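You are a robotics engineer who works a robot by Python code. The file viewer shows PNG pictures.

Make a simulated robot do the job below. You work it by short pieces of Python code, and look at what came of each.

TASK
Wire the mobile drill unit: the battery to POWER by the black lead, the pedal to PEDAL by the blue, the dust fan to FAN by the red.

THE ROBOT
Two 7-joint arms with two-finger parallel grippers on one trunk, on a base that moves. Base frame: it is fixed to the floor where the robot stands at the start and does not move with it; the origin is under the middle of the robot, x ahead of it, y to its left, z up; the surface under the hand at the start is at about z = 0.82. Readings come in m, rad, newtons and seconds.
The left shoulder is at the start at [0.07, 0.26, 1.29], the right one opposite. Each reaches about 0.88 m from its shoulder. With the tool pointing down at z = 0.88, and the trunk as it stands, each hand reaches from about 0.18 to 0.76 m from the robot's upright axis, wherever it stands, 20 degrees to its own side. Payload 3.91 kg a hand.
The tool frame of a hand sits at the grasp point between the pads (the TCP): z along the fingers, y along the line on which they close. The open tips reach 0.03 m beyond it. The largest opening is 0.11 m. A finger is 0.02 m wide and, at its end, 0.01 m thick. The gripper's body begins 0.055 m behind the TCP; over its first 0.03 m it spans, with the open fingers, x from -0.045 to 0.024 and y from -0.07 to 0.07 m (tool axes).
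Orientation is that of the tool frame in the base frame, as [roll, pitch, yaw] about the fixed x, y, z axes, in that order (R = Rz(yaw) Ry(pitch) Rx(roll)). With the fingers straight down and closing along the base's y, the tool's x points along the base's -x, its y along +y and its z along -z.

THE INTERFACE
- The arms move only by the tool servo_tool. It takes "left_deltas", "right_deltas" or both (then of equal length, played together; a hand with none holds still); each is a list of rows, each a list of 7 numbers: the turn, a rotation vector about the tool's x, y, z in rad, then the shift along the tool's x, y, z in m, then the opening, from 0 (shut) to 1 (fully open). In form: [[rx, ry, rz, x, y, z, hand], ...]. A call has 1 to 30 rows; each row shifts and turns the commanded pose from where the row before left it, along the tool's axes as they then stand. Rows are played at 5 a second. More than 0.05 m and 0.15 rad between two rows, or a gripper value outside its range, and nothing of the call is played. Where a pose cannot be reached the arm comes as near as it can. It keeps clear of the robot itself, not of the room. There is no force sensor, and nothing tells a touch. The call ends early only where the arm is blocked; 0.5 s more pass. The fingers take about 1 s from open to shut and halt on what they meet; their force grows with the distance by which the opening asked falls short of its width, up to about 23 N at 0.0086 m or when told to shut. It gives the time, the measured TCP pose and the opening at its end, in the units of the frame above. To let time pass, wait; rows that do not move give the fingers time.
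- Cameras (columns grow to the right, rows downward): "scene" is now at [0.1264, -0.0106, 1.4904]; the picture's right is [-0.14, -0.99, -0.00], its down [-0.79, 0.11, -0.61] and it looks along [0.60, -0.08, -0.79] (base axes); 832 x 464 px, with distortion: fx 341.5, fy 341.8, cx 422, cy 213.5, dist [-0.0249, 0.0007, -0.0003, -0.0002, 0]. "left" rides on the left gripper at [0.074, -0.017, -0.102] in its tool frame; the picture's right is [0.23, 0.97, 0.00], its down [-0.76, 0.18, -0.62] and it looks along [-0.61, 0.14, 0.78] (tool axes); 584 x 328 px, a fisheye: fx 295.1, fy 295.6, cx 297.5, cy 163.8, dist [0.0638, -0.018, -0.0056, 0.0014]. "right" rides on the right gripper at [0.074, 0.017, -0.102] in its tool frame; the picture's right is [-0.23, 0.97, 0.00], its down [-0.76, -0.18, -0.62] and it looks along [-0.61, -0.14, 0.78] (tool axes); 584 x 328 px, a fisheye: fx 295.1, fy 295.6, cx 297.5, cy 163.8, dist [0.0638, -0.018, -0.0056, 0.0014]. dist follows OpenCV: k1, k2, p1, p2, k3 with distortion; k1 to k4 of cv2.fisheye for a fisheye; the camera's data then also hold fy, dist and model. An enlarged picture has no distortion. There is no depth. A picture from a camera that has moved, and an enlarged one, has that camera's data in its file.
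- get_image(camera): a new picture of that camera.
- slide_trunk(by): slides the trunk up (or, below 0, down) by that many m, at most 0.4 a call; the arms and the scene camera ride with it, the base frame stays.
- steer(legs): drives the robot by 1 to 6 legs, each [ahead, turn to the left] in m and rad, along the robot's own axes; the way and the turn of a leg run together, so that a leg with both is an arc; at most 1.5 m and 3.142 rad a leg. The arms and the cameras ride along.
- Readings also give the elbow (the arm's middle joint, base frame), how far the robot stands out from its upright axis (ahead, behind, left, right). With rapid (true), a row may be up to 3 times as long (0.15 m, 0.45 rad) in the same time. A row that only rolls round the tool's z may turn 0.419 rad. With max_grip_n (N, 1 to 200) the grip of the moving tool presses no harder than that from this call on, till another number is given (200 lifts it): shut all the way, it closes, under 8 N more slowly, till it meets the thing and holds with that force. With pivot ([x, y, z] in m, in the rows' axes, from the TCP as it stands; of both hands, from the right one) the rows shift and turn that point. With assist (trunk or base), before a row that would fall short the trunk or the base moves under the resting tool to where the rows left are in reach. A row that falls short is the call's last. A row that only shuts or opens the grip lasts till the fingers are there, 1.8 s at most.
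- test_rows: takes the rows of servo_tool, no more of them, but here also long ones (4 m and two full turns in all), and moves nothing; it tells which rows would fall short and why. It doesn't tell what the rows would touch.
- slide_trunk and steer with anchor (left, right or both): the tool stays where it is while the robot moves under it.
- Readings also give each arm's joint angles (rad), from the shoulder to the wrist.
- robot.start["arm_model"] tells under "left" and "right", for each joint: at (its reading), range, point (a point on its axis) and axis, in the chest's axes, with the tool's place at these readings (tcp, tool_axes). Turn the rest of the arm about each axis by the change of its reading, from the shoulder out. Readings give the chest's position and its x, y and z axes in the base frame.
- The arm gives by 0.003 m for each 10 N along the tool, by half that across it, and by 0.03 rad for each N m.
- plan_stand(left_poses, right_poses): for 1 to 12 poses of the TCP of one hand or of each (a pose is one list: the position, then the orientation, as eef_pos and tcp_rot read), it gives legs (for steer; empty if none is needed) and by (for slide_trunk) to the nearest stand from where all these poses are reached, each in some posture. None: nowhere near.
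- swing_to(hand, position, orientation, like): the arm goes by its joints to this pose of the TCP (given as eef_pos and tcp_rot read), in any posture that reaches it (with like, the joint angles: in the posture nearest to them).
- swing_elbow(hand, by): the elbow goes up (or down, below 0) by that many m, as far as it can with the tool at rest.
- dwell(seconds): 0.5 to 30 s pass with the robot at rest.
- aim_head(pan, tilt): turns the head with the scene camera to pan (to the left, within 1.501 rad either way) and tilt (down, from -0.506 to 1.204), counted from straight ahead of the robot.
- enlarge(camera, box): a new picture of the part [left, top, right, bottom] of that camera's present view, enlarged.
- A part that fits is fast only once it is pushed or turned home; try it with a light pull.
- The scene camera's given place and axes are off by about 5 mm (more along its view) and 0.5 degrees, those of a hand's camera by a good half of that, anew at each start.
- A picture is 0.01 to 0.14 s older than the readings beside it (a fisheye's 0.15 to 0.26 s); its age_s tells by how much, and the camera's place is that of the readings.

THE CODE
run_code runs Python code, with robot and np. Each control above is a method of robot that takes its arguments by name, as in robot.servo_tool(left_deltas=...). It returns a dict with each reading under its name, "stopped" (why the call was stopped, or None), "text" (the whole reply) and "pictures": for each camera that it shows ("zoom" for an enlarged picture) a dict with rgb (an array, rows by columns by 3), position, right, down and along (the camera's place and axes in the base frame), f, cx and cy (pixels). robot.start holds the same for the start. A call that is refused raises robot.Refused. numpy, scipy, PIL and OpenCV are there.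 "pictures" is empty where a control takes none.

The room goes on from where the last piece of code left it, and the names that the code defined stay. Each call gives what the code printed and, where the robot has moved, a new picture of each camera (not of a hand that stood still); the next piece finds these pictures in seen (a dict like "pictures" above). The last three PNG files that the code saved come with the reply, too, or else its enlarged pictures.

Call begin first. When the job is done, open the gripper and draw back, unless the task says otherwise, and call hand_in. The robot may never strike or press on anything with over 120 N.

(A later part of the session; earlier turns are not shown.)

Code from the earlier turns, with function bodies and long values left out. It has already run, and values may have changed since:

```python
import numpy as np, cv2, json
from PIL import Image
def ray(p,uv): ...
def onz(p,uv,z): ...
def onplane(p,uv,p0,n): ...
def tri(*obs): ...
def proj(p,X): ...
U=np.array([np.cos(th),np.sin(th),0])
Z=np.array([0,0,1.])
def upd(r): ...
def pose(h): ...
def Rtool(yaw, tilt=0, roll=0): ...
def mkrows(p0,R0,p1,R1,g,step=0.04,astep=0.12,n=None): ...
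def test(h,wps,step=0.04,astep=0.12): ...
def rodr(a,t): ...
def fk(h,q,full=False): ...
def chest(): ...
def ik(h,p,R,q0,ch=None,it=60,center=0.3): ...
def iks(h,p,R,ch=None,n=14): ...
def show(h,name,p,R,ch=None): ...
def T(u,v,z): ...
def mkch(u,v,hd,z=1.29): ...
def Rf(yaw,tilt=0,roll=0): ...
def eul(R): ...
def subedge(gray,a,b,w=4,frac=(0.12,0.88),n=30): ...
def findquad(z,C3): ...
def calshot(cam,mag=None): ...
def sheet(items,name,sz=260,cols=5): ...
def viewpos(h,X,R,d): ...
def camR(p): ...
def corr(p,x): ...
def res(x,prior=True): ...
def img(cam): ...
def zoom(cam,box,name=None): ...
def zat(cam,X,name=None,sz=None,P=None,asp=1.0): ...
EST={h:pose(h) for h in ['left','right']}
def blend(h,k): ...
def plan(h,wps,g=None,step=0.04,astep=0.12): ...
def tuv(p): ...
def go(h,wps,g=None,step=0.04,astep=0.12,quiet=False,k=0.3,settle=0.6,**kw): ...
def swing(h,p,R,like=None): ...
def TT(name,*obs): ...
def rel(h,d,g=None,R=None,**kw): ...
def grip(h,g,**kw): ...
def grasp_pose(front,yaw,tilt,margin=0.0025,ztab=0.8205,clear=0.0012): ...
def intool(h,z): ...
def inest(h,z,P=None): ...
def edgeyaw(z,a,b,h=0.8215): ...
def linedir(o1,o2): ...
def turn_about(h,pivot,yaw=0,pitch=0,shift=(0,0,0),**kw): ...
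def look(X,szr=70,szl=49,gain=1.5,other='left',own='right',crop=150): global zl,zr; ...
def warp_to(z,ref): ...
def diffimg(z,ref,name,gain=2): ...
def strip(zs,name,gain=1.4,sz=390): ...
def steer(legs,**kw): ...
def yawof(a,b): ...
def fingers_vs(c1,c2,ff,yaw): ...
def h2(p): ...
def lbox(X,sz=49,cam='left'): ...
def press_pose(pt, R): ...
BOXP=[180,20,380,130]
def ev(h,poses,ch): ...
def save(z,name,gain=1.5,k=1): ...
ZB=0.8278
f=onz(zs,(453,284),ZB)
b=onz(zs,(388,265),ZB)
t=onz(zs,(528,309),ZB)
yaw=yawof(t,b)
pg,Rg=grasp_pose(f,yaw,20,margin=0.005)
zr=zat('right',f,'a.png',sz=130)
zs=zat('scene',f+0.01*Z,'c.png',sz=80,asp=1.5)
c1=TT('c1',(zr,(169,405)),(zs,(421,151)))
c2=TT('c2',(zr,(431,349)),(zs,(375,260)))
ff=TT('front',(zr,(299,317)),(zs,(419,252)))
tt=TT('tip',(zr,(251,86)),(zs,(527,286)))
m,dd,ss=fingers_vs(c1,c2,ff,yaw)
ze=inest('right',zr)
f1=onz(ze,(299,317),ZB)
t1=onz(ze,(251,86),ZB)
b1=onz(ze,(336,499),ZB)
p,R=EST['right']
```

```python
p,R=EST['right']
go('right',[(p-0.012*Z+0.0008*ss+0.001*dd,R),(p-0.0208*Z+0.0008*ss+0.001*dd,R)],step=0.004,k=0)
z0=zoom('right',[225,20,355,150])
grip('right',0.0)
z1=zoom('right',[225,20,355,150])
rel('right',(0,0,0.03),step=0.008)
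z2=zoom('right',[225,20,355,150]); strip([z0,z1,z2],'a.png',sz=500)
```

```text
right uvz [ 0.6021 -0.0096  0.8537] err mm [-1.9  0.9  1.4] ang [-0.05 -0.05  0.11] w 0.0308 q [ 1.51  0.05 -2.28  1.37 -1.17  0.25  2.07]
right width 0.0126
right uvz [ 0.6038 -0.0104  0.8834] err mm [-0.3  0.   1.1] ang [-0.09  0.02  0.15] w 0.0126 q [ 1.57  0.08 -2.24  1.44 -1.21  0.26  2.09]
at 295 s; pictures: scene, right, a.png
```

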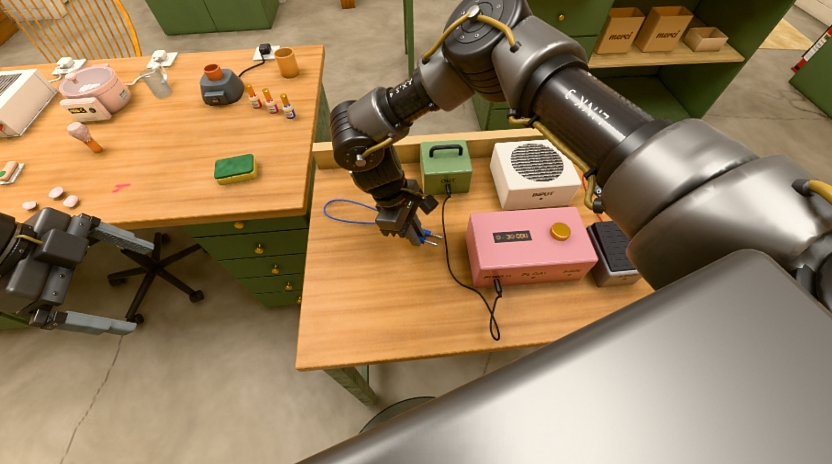

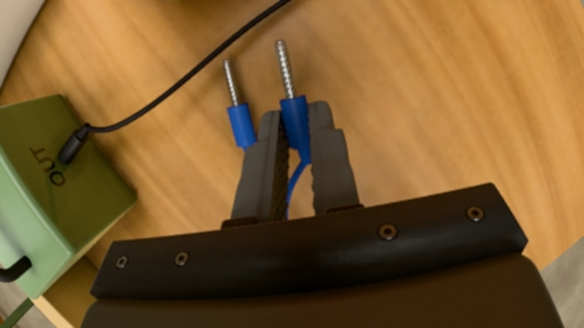

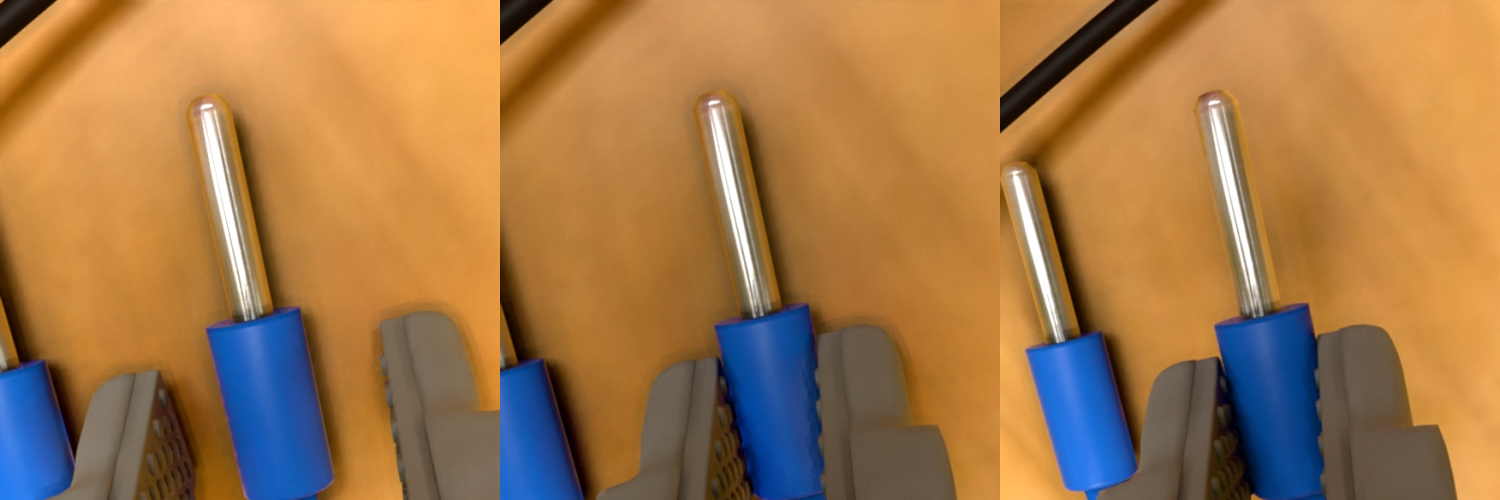

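```python
pa=T(0.56,-0.06,0.97); Ra=Rf(0,20)
for u,v,hd in [(0.095,0,29),(0.045,-0.018,29),(0.045,-0.018,10),(0.045,-0.018,-10)]:
    print(ev('right',[(pa,Ra)],mkch(u,v,hd)))
go('right',[(T(0.59,-0.02,0.94),Rf(-80,20)),(pa,Ra)],step=0.015,astep=0.09)
r=steer([[-0.06,0],[0,-0.66]],anchor='right'); print(r['text'])
upd(robot.aim_head(pan=-0.25,tilt=0.95))
zs=zat('scene',T(0.48,-0.29,0.85),'c.png',sz=200,asp=1.8)
```

```text
0.21(j4 q7  1.0)
 0.30(j5 q7  0.7)
 0.34(j5 q7  0.4)
 0.01(j2 q7 -0.0)
right uvz [ 0.5595 -0.0593  0.9701] err mm [-0.5  0.7  0.1] ang [ 0.14  0.18 -0.18] w 0.0126 q [ 1.82  0.2  -2.28  2.3  -1.19 -0.44  0.97]
base [0.0382, -0.0182, -0.15] [ 0.0378 -0.0221  1.2988]
time_s: 307.8
left_eef_pos: [0.5204, 0.1807, 1.0791]
left_tcp_rot: [3.141, 0.439, 1.265]
left_grip_width: 0.1098
left_joint angles: [1.998, 0.932, -2.121, 2.086, -0.897, 0.363, 1.04]
left_elbow: [0.4213, 0.478, 1.3889]
right_eef_pos: [0.5586, 0.0472, 0.9693]
right_tcp_rot: [-3.138, -0.343, 0.002]
right_grip_width: 0.0126
right_joint angles: [1.688, -0.412, -2.058, 1.312, -1.086, -0.11, 0.031]
right_elbow: [0.4273, -0.1598, 1.3274]
trunk travel left (down, up): [-0.809, 0.131]
robot x, y, heading: [0.0382, -0.0182, -0.15]
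stands out: [0.562, 0.284, 0.627, 0.335]
chest position: [0.0415, -0.0145, 1.2988]
chest axes: [[0.9884, -0.1517, -0.0003], [0.1517, 0.9884, -0.0003], [0.0004, 0.0002, 1.0]]
head pan, tilt: [-0.4, 0.951]
at 310 s; pictures: scene, right, left, c.png
```

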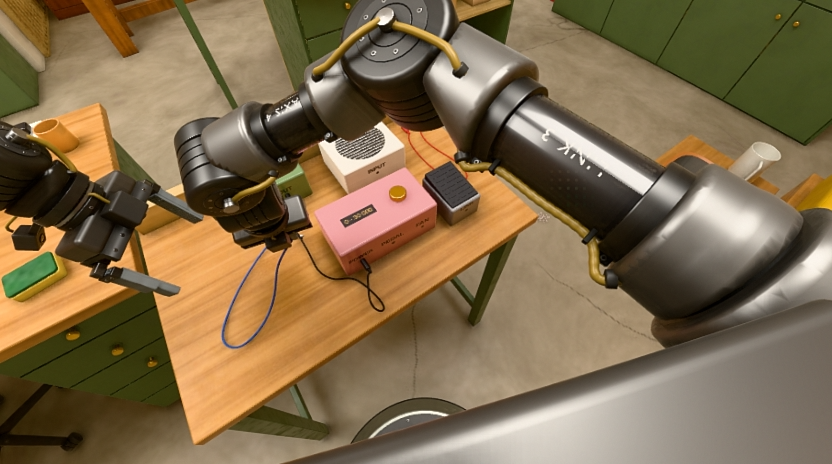

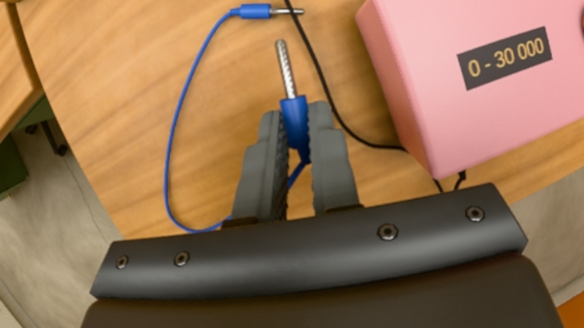

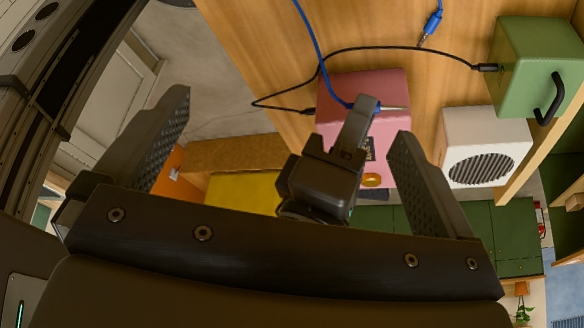

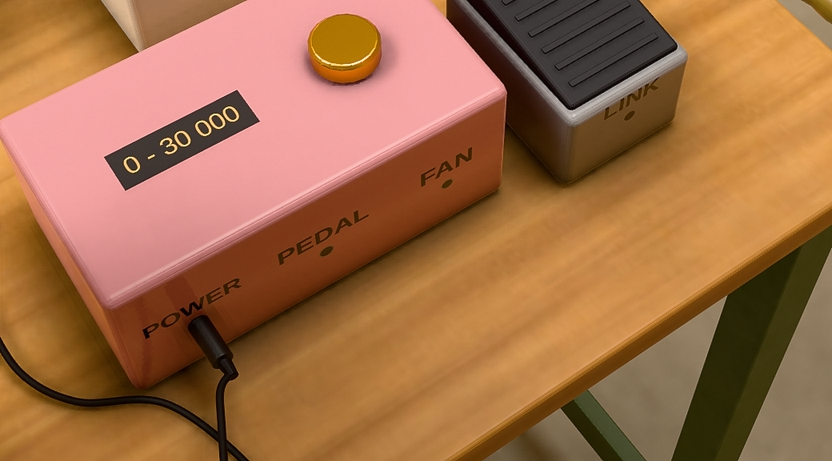

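```python
print(edgeyaw(zs,(150,387),(497,192)))
pu=onz(zs,(300,303),0.8215); print(tuv(pu))
for n,uv in [('PEDAL',(326.5,251)),('FAN',(447,184.5))]: print(n,tuv(onplane(zs,uv,pu,U)),tuv(onz(zs,uv,0.859)))
print(edgeyaw(zs,(568,184),(673,122))); pp=onz(zs,(620,153),0.8215); print('LINK',tuv(onplane(zs,(629,116.5),pp,U)))
TIPB=Rf(0,20).T@np.array([0.054,0,-0.0257])
PED=T(0.491,-0.242,0.8595)
Ri=Rf(11,20); ppre=PED-0.018*U-Ri@TIPB; print(tuv(ppre))
go('right',[(T(0.49,-0.11,0.975),Ri),(T(0.43,-0.19,0.96),Ri),(ppre+0.05*Z,Ri),(ppre,Ri)],step=0.012,astep=0.07)
zs=zat('scene',T(0.52,-0.10,0.83),'c.png',sz=260,asp=1.5)
```

```text
(array([ 0.4926, -0.1343,  0.8215]), array([ 0.4897, -0.3504,  0.8215]), np.float64(10.1594309788574))
[ 0.4913 -0.2229  0.8215]
PEDAL [ 0.4913 -0.2424  0.8573] [ 0.4903 -0.242   0.859 ]
FAN [ 0.4913 -0.3176  0.8554] [ 0.4893 -0.3163  0.859 ]
(array([ 0.4716, -0.3866,  0.8215]), array([ 0.4718, -0.463 ,  0.8215]), np.float64(11.029248205175037))
LINK [ 0.4719 -0.4261  0.8554]
[ 0.419  -0.2421  0.8852]
right uvz [ 0.4195 -0.2423  0.8868] err mm [ 0.5 -0.2  1.6] ang [-0.13 -0.08 -0.22] w 0.0126 q [ 1.53  0.15 -2.16  2.03 -1.   -0.64 -0.11]
at 316 s; pictures: scene, right, c.png
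```

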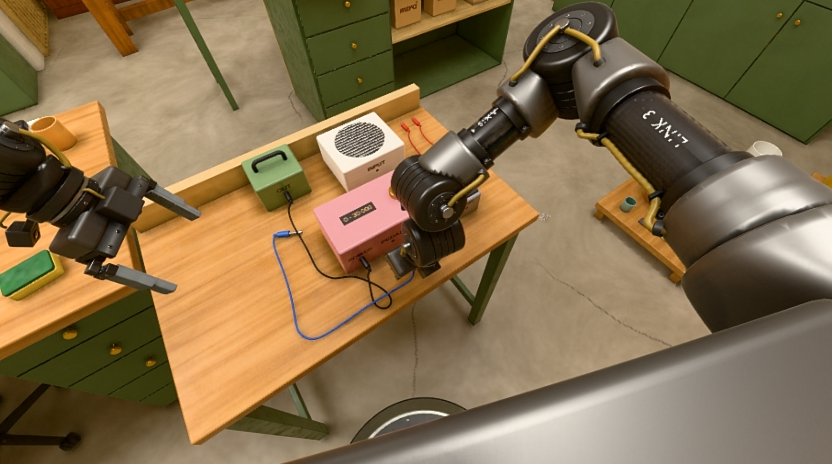

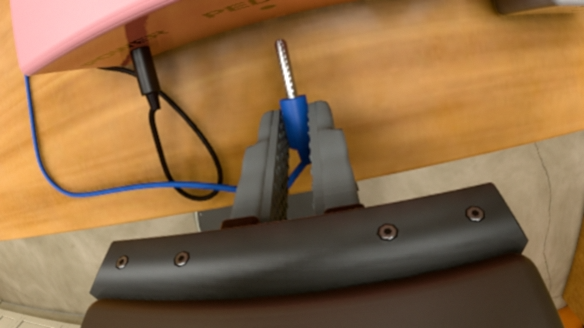

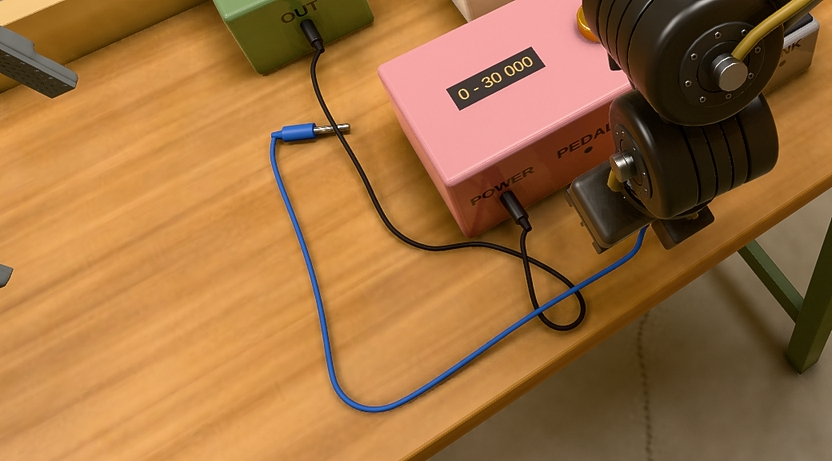

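```python
for yw,tl,d in [(-68,25,0.34),(-72,25,0.32),(-75,20,0.32)]:
    RV=Rtool(yw,tl); pv=viewpos('left',PED,RV,d)+0.025*Z; print(tuv(pv),ev('left',[(pv,RV)],chest()))
RV=Rtool(-72,25); pv=viewpos('left',PED,RV,0.33)+0.025*Z
go('left',[(T(0.47,0.08,1.03),Rtool(-85,25)),(pv,RV)])
zr=zoom('right',[225,0,345,120],'a.png'); zl=zat('left',PED-0.04*U,None,sz=85); save(zl,'b.png',k=2)
```

```text
[ 0.4243 -0.0622  0.9771]  0.12(j4 q7  2.3)
[ 0.4419 -0.0752  0.968 ]  0.22(j4 q7  2.1)
[ 0.4513 -0.0807  0.9827]  0.27(j4 q7  2.1)
left uvz [ 0.4401 -0.0694  0.9731] err mm [ 0.7 -2.8  0.5] ang [-0.19  0.08  0.11] w 0.1098 q [ 1.69  0.44 -2.09  2.32 -0.77 -0.49  2.14]
at 319 s; pictures: scene, left, a.png, b.png
```

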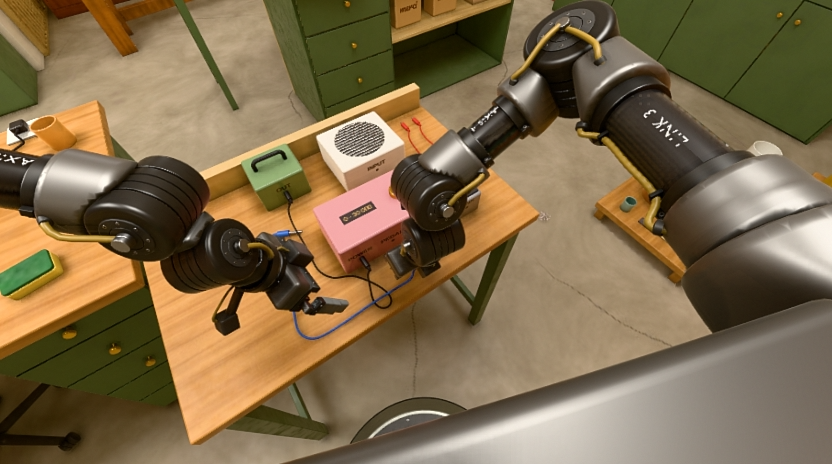

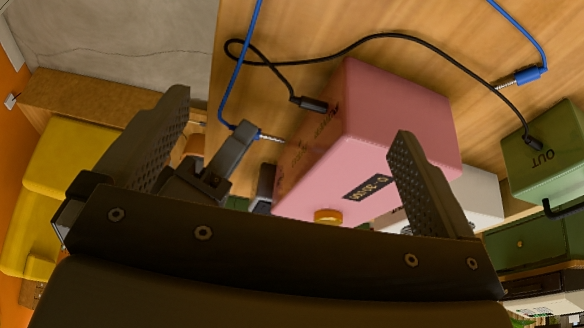

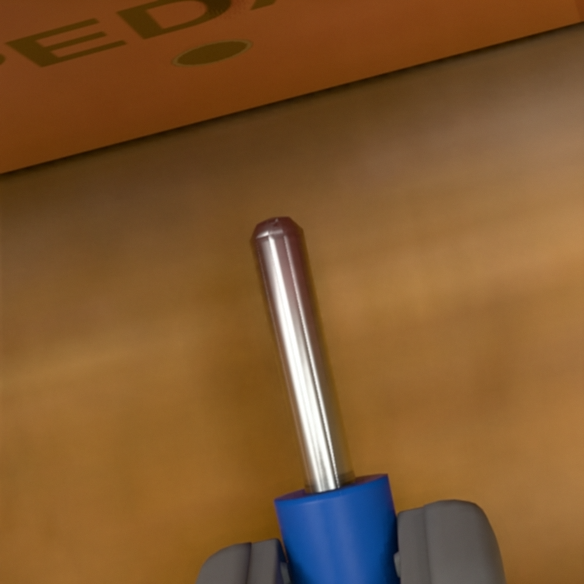

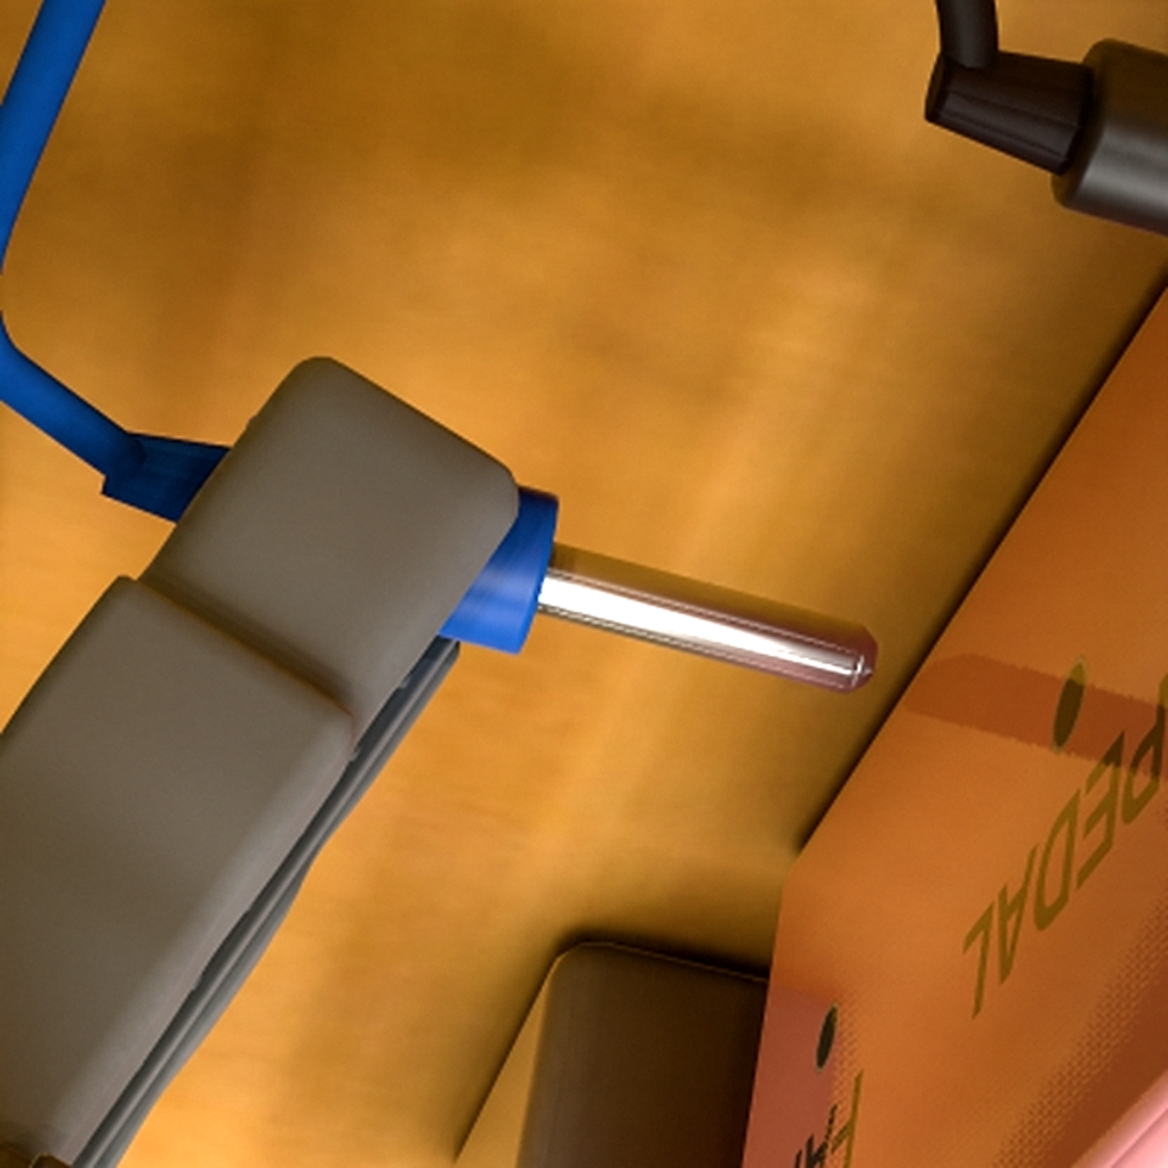

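```python
H=TT('hole',(zr,(211.5,52.5)),(zl,h2((1069.5,706)))); tp=TT('tip',(zr,(275,219)),(zl,h2((874,661))))
off=tuv(H-tp); print('offset',off*1000)
d,yw,pt=linedir((zr,(275,219),(331.5,486)),(zl,h2((874,661)),h2((118,461)))); print(yw,pt)
print(linedir((zr,(275,219),(331.5,486)),(zl,h2((874,661)),h2((538,571)))))
print(edgeyaw(zr,(0,175),(583,29)),edgeyaw(zl,h2((1165,285)),h2((805,850))))
print('FAN',tuv(onplane(zl,h2((827,1038)),H,np.array([np.cos(.178),np.sin(.178),0]))))
```

```text
hole uvz [ 0.4913 -0.2406  0.859 ] [0.0005, 0.0005]
tip uvz [ 0.4742 -0.2432  0.8579] [0.0007, 0.0007]
offset [17.0506  2.647   1.146 ]
10.342113461237256 0.3369028842924717
(array([0.9838, 0.1791, 0.0092]), np.float64(10.320586839997791), np.float64(0.5278651395904086))
(array([ 0.4918, -0.2031,  0.8215]), array([ 0.4908, -0.2839,  0.8215]), np.float64(10.226108535032822)) (array([ 0.4935, -0.2296,  0.8215]), array([ 0.4932, -0.3446,  0.8215]), np.float64(10.764886874078258))
FAN [ 0.4904 -0.31    0.8609]
at 319 s; pictures: none, as the robot has not moved
```

```python
NU=np.array([1,np.tan(np.radians(10.25-10.915)),0])
turn_about('right',tp,yaw=-0.05,pitch=-0.4,shift=off-0.004*NU,settle=1.0)
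zr=zat('right',H-0.005*U,'a.png',sz=60); zl=zat('left',H-0.012*U,None,sz=49); save(zl,'b.png',k=2)
```

```text
right uvz [ 0.4335 -0.2399  0.8869] err mm [ 1.1 -0.5 -0.3] ang [ 0.11  0.1  -0.08] w 0.0126 q [ 1.54  0.15 -2.14  1.99 -0.99 -0.59 -0.15]
at 321 s; pictures: scene, right, a.png, b.png
```

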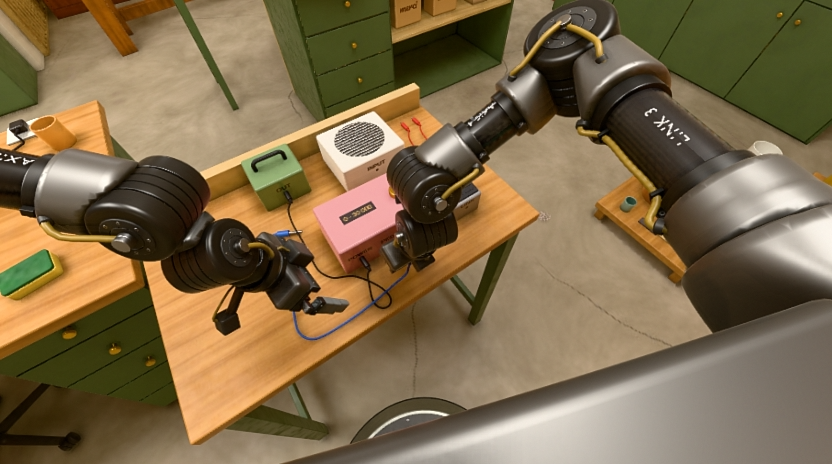

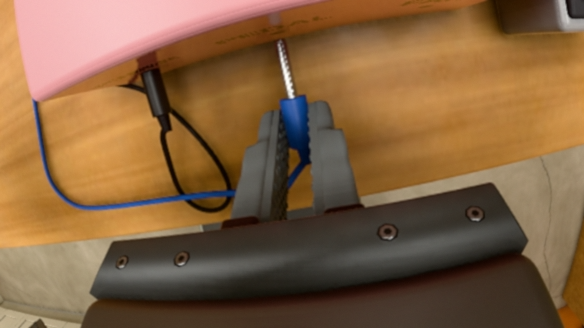

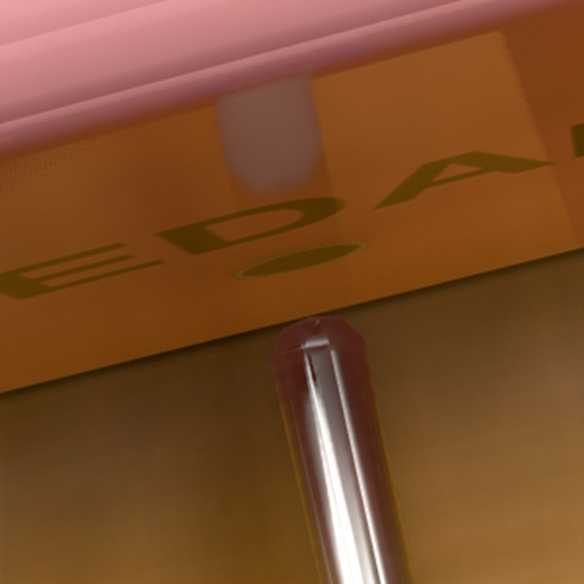

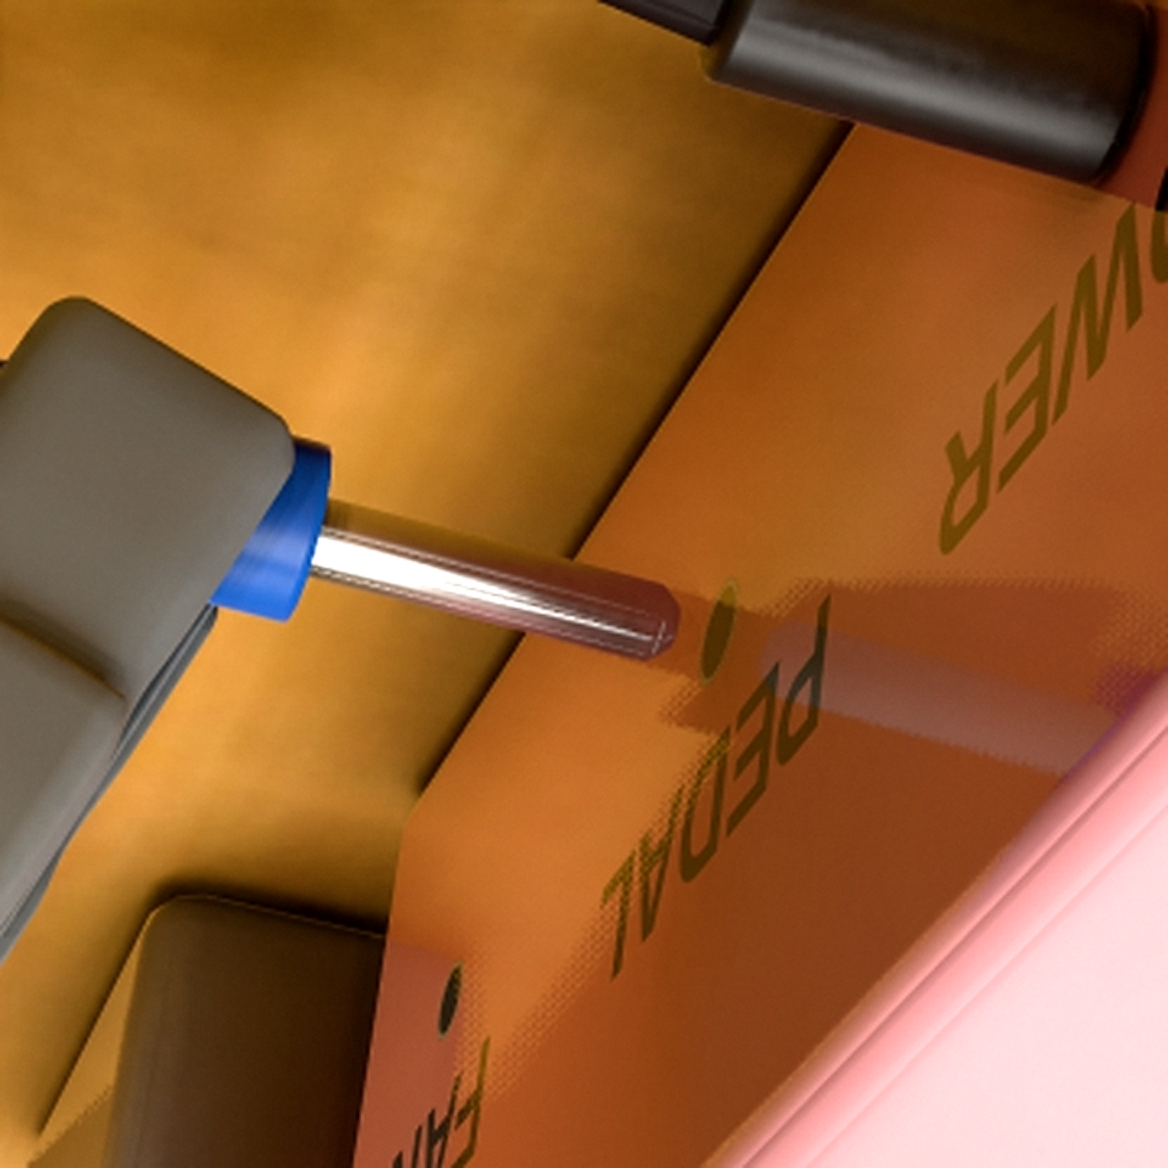

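```python
BOXL=lbox(H-0.012*U); LL=[zoom('left',BOXL)]
rel('right',0.009*NU+np.array([0,0,-0.0002]),step=0.0015,settle=0.8)
LL.append(zoom('left',BOXL)); strip(LL,'a.png',sz=584)
```

```text
right uvz [ 0.4418 -0.2406  0.8864] err mm [ 0.4 -1.1 -0.6] ang [ 0.09 -0.08 -0.33] w 0.0126 q [ 1.54  0.14 -2.14  1.96 -0.99 -0.58 -0.17]
at 324 s; pictures: scene, right, a.png
```

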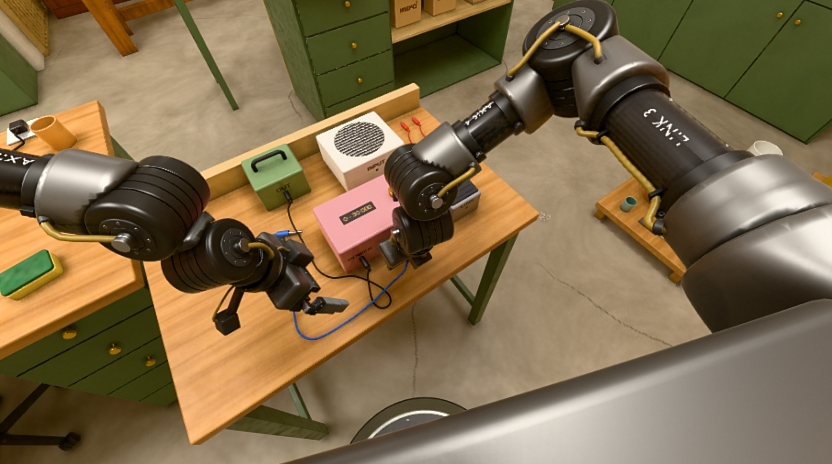

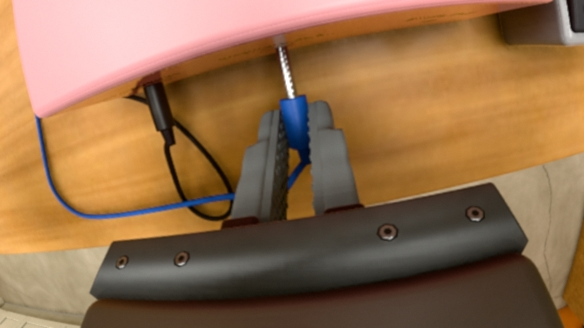

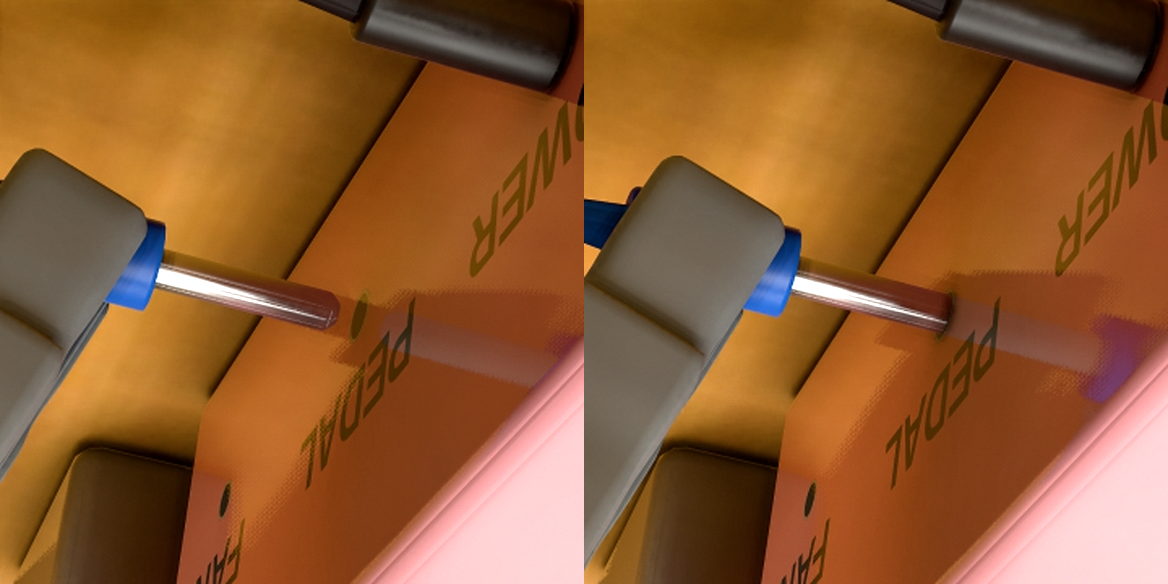

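```python
RP=Rtool(-80,35); pP=press_pose(T(0.588,-0.222,0.9145),RP); print(ev('left',[(pP,RP)],chest()))
go('left',[(T(0.52,-0.08,1.01),Rtool(-78,30)),(pP+T(0,0.04,0.045),RP),(pP+0.012*Z,RP)],g=0.1,step=0.025)
rel('left',(0,0,-0.010),step=0.004)
rel('left',(0,0,-0.008),step=0.001)
FIXB=[245,30,345,130]
L=[zoom('right',FIXB)]; P0=zoom('left',BOXP)
for i in range(4):
    rel('right',0.005*NU,step=0.001,settle=0.6)
    L.append(zoom('right',FIXB))
strip(L,'a.png',sz=330); diffimg(zoom('left',BOXP),P0,'b.png',gain=1.3)
```

```text
0.72(j2 q7  1.5)
left uvz [ 0.5901 -0.2101  0.9569] err mm [1.9 2.8 0.1] ang [ 0.13 -0.1   0.18] w 0.0108 q [ 1.58  0.3  -2.01  1.57 -0.52 -0.01  1.6 ]
left uvz [ 0.5893 -0.2124  0.9486] err mm [ 0.6 -0.3  1.8] ang [ 0.09 -0.07  0.13] w 0.0108 q [ 1.56  0.29 -2.01  1.55 -0.52 -0.01  1.59]
left uvz [ 0.5894 -0.2128  0.9456] err mm [ 0.7 -0.6  6.8] ang [-0.17 -0.26  0.17] w 0.0102 q [ 1.55  0.29 -2.01  1.54 -0.51 -0.02  1.58]
right uvz [ 0.4475 -0.24    0.8866] err mm [ 1.1 -0.4 -0.4] ang [-0.28  0.08 -0.16] w 0.0126 q [ 1.55  0.14 -2.13  1.95 -1.   -0.55 -0.18]
right uvz [ 0.4522 -0.2406  0.8872] err mm [ 0.8 -1.   0.2] ang [-0.2   0.22 -0.01] w 0.0126 q [ 1.55  0.14 -2.12  1.93 -0.99 -0.54 -0.2 ]
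right uvz [ 0.4548 -0.2394  0.8857] err mm [-1.6  0.2 -1.3] ang [-0.3   0.2  -0.16] w 0.0126 q [ 1.55  0.14 -2.12  1.92 -0.99 -0.53 -0.2 ]
right uvz [ 0.4576 -0.2408  0.8873] err mm [-3.8 -1.1  0.3] ang [-0.27  0.32  0.14] w 0.0126 q [ 1.55  0.14 -2.12  1.9  -0.98 -0.52 -0.23]
at 341 s; pictures: scene, right, left, a.png, b.png
```

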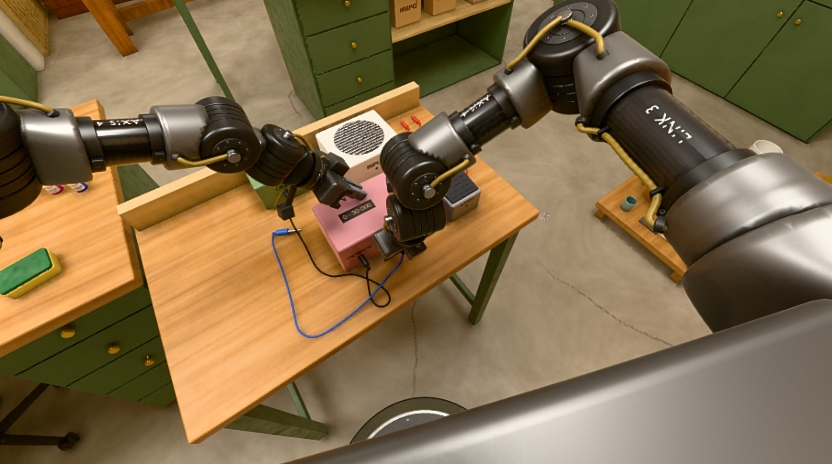

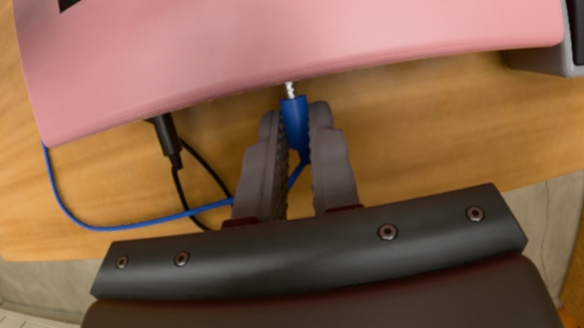

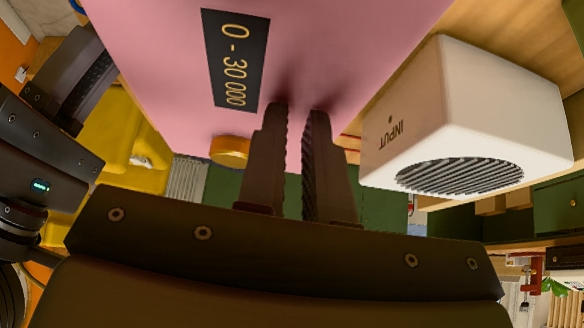

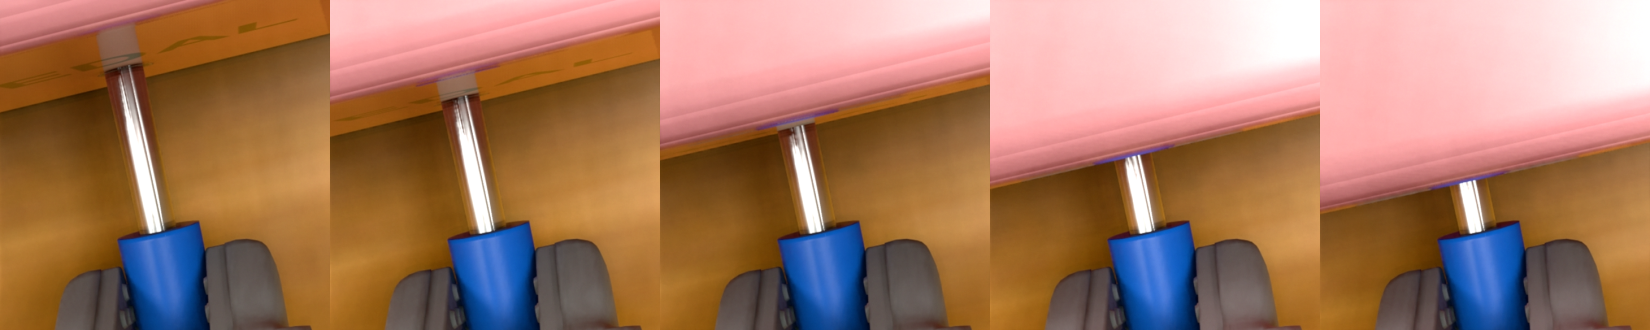

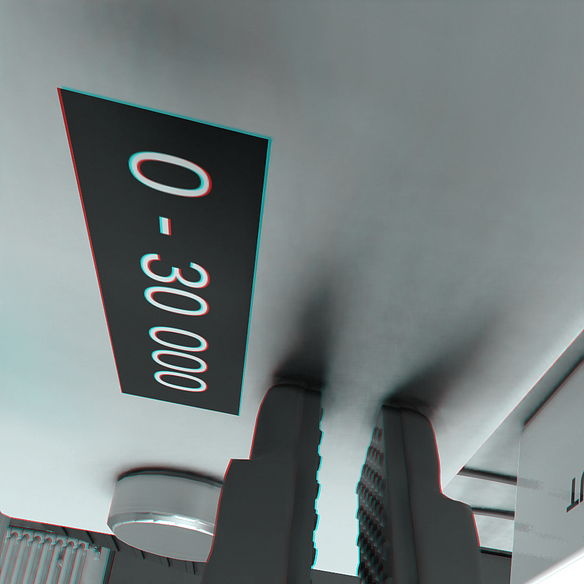

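```python
L=[L[-1]]
for i in range(4):
    rel('right',0.003*NU,step=0.001,settle=0.6)
    L.append(zoom('right',FIXB))
strip(L,'a.png',sz=330); diffimg(zoom('left',BOXP),P0,'b.png',gain=1.3)
```

```text
right uvz [ 0.46   -0.2405  0.8868] err mm [-4.4 -0.7 -0.2] ang [-0.21  0.27 -0.01] w 0.0126 q [ 1.55  0.14 -2.12  1.89 -0.98 -0.51 -0.23]
right uvz [ 0.4637 -0.2408  0.8859] err mm [-3.7 -0.9 -1.1] ang [-0.31  0.54 -0.08] w 0.0126 q [ 1.55  0.14 -2.11  1.88 -0.98 -0.5  -0.24]
right uvz [ 0.4666 -0.2402  0.8869] err mm [-3.8 -0.3 -0.1] ang [-0.37  0.24 -0.07] w 0.0126 q [ 1.55  0.14 -2.11  1.87 -0.98 -0.5  -0.25]
right uvz [ 0.4698 -0.2403  0.8853] err mm [-3.6 -0.4 -1.7] ang [-0.34  0.36  0.01] w 0.0126 q [ 1.55  0.14 -2.11  1.86 -0.97 -0.49 -0.26]
at 347 s; pictures: scene, right, a.png, b.png
```

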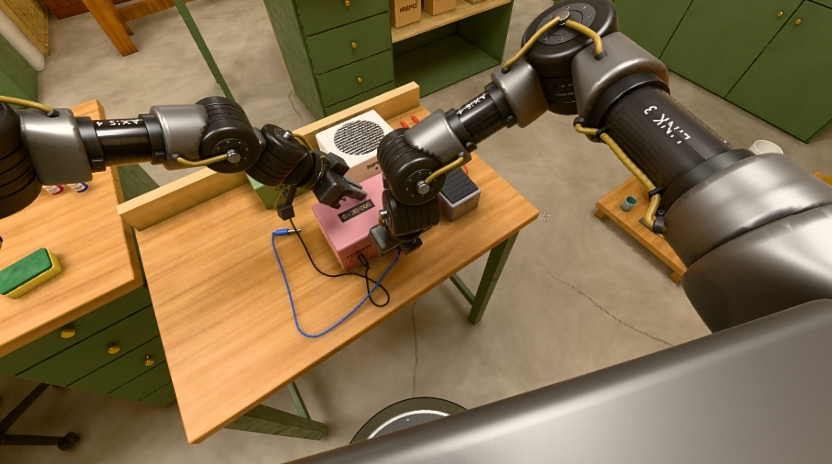

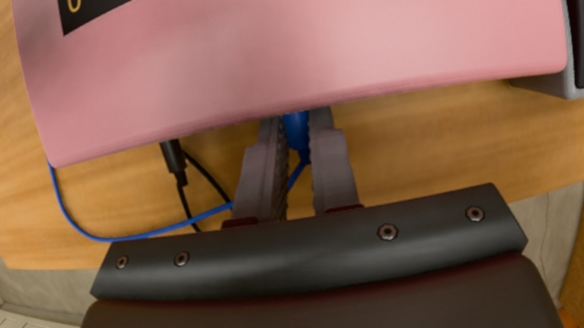

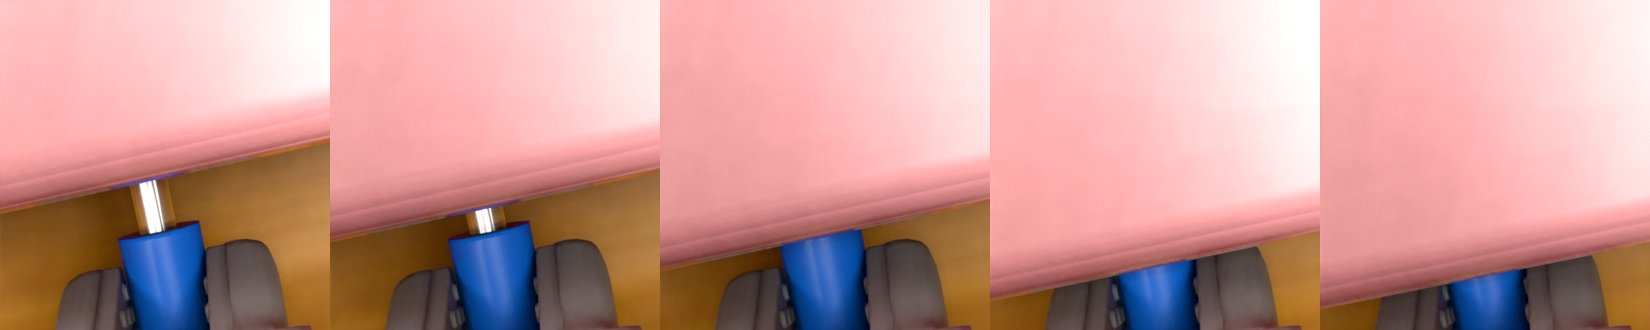

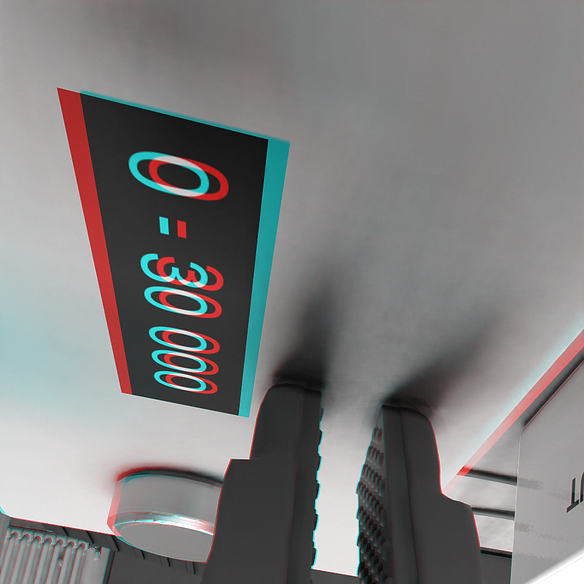

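```python
rel('right',-0.004*NU,step=0.001,settle=0.6)
rel('left',(0,0,0.012),step=0.003); rel('left',(0,0.03,0.04),step=0.02,k=0.5)
RV=Rtool(-86,22); X=T(0.492,-0.241,0.859)
go('left',[(viewpos('left',X,RV,0.30)+0.03*Z,RV)],g=1.0)
zl=zat('left',X,None,sz=49); save(zl,'b.png',k=2)
```

```text
right uvz [ 0.4696 -0.2402  0.8849] err mm [ 0.2 -0.3 -2.1] ang [-0.26 -0.03 -0.11] w 0.0126 q [ 1.55  0.14 -2.11  1.87 -0.97 -0.51 -0.25]
left uvz [ 0.5896 -0.2118  0.9524] err mm [0.8 0.4 1.6] ang [ 0.19 -0.    0.04] w 0.0107 q [ 1.57  0.29 -2.    1.55 -0.53 -0.01  1.59]
left uvz [ 0.59   -0.1828  0.9909] err mm [ 1.2 -0.7  0.1] ang [ 0.19 -0.    0.04] w 0.0107 q [ 1.62  0.38 -1.98  1.66 -0.57 -0.01  1.61]
left uvz [ 0.4851 -0.0905  0.9732] err mm [ 0.2 -1.4  1.8] ang [-0.01  0.08 -0.24] w 0.1099 q [ 1.72  0.44 -2.07  2.1  -0.75 -0.18  1.77]
at 355 s; pictures: scene, left, b.png
```

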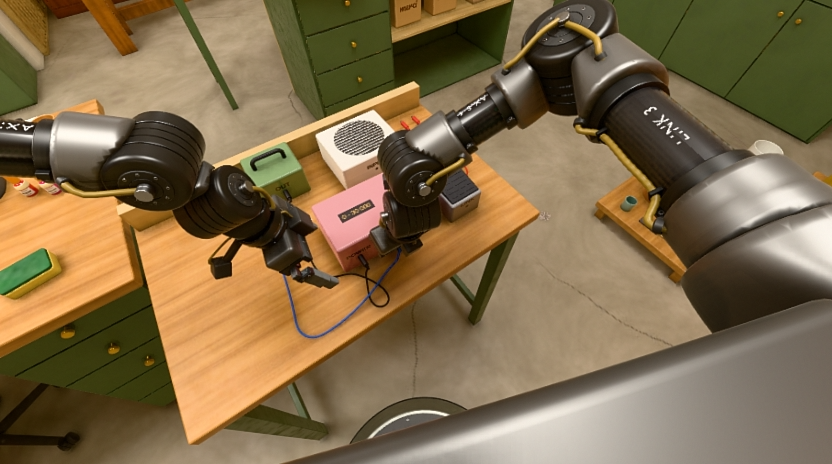

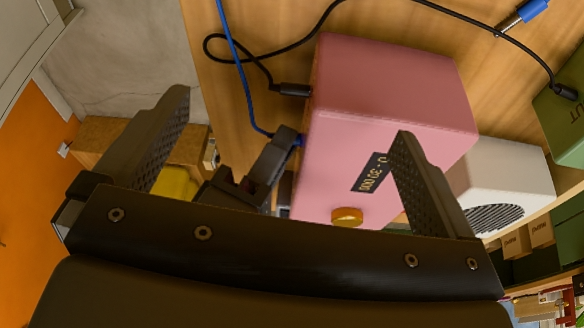

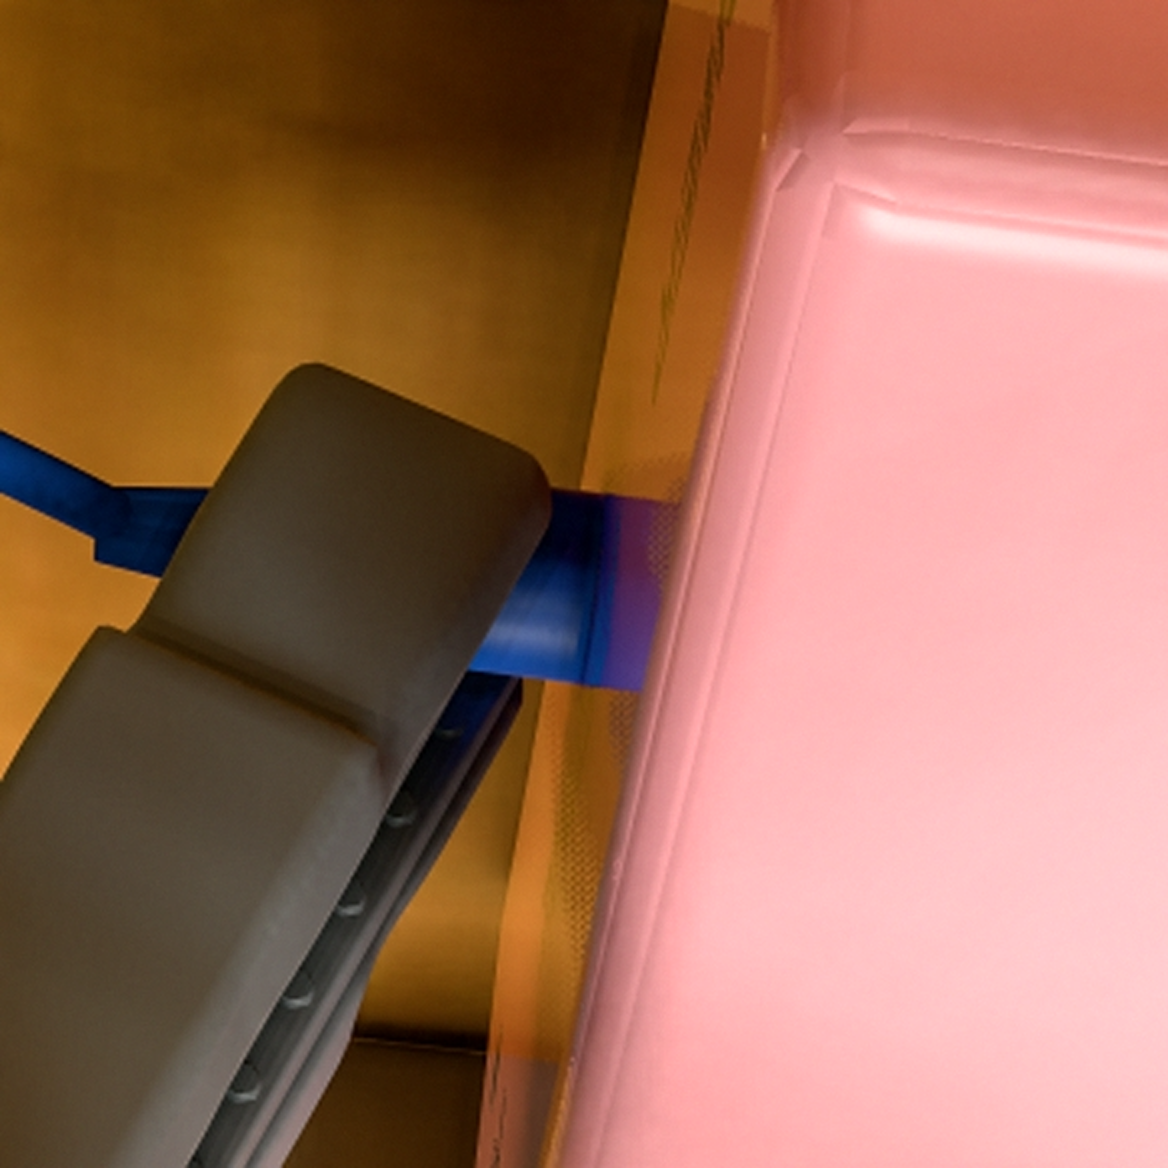

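```python
BOXL=lbox(X); LL=[zoom('left',BOXL)]
rel('right',-0.003*NU,step=0.001,settle=0.8); LL.append(zoom('left',BOXL))
rel('right',0.0025*NU,step=0.001,settle=0.6); LL.append(zoom('left',BOXL))
Image.fromarray(cv2.resize(np.clip(np.vstack([z['rgb'][210:380,150:400] for z in LL])*1.6,0,255).astype(np.uint8),None,fx=2,fy=2,interpolation=cv2.INTER_CUBIC)).save('a.png')
```

```text
right uvz [ 0.4691 -0.2392  0.8858] err mm [ 2.7  0.7 -1.2] ang [-0.01 -0.16 -0.03] w 0.0126 q [ 1.54  0.14 -2.11  1.87 -0.97 -0.52 -0.25]
right uvz [ 0.4691 -0.2392  0.8859] err mm [ 0.2  0.7 -1.1] ang [-0.05  0.01  0.09] w 0.0126 q [ 1.54  0.14 -2.11  1.87 -0.97 -0.51 -0.26]
at 358 s; pictures: scene, a.png
```

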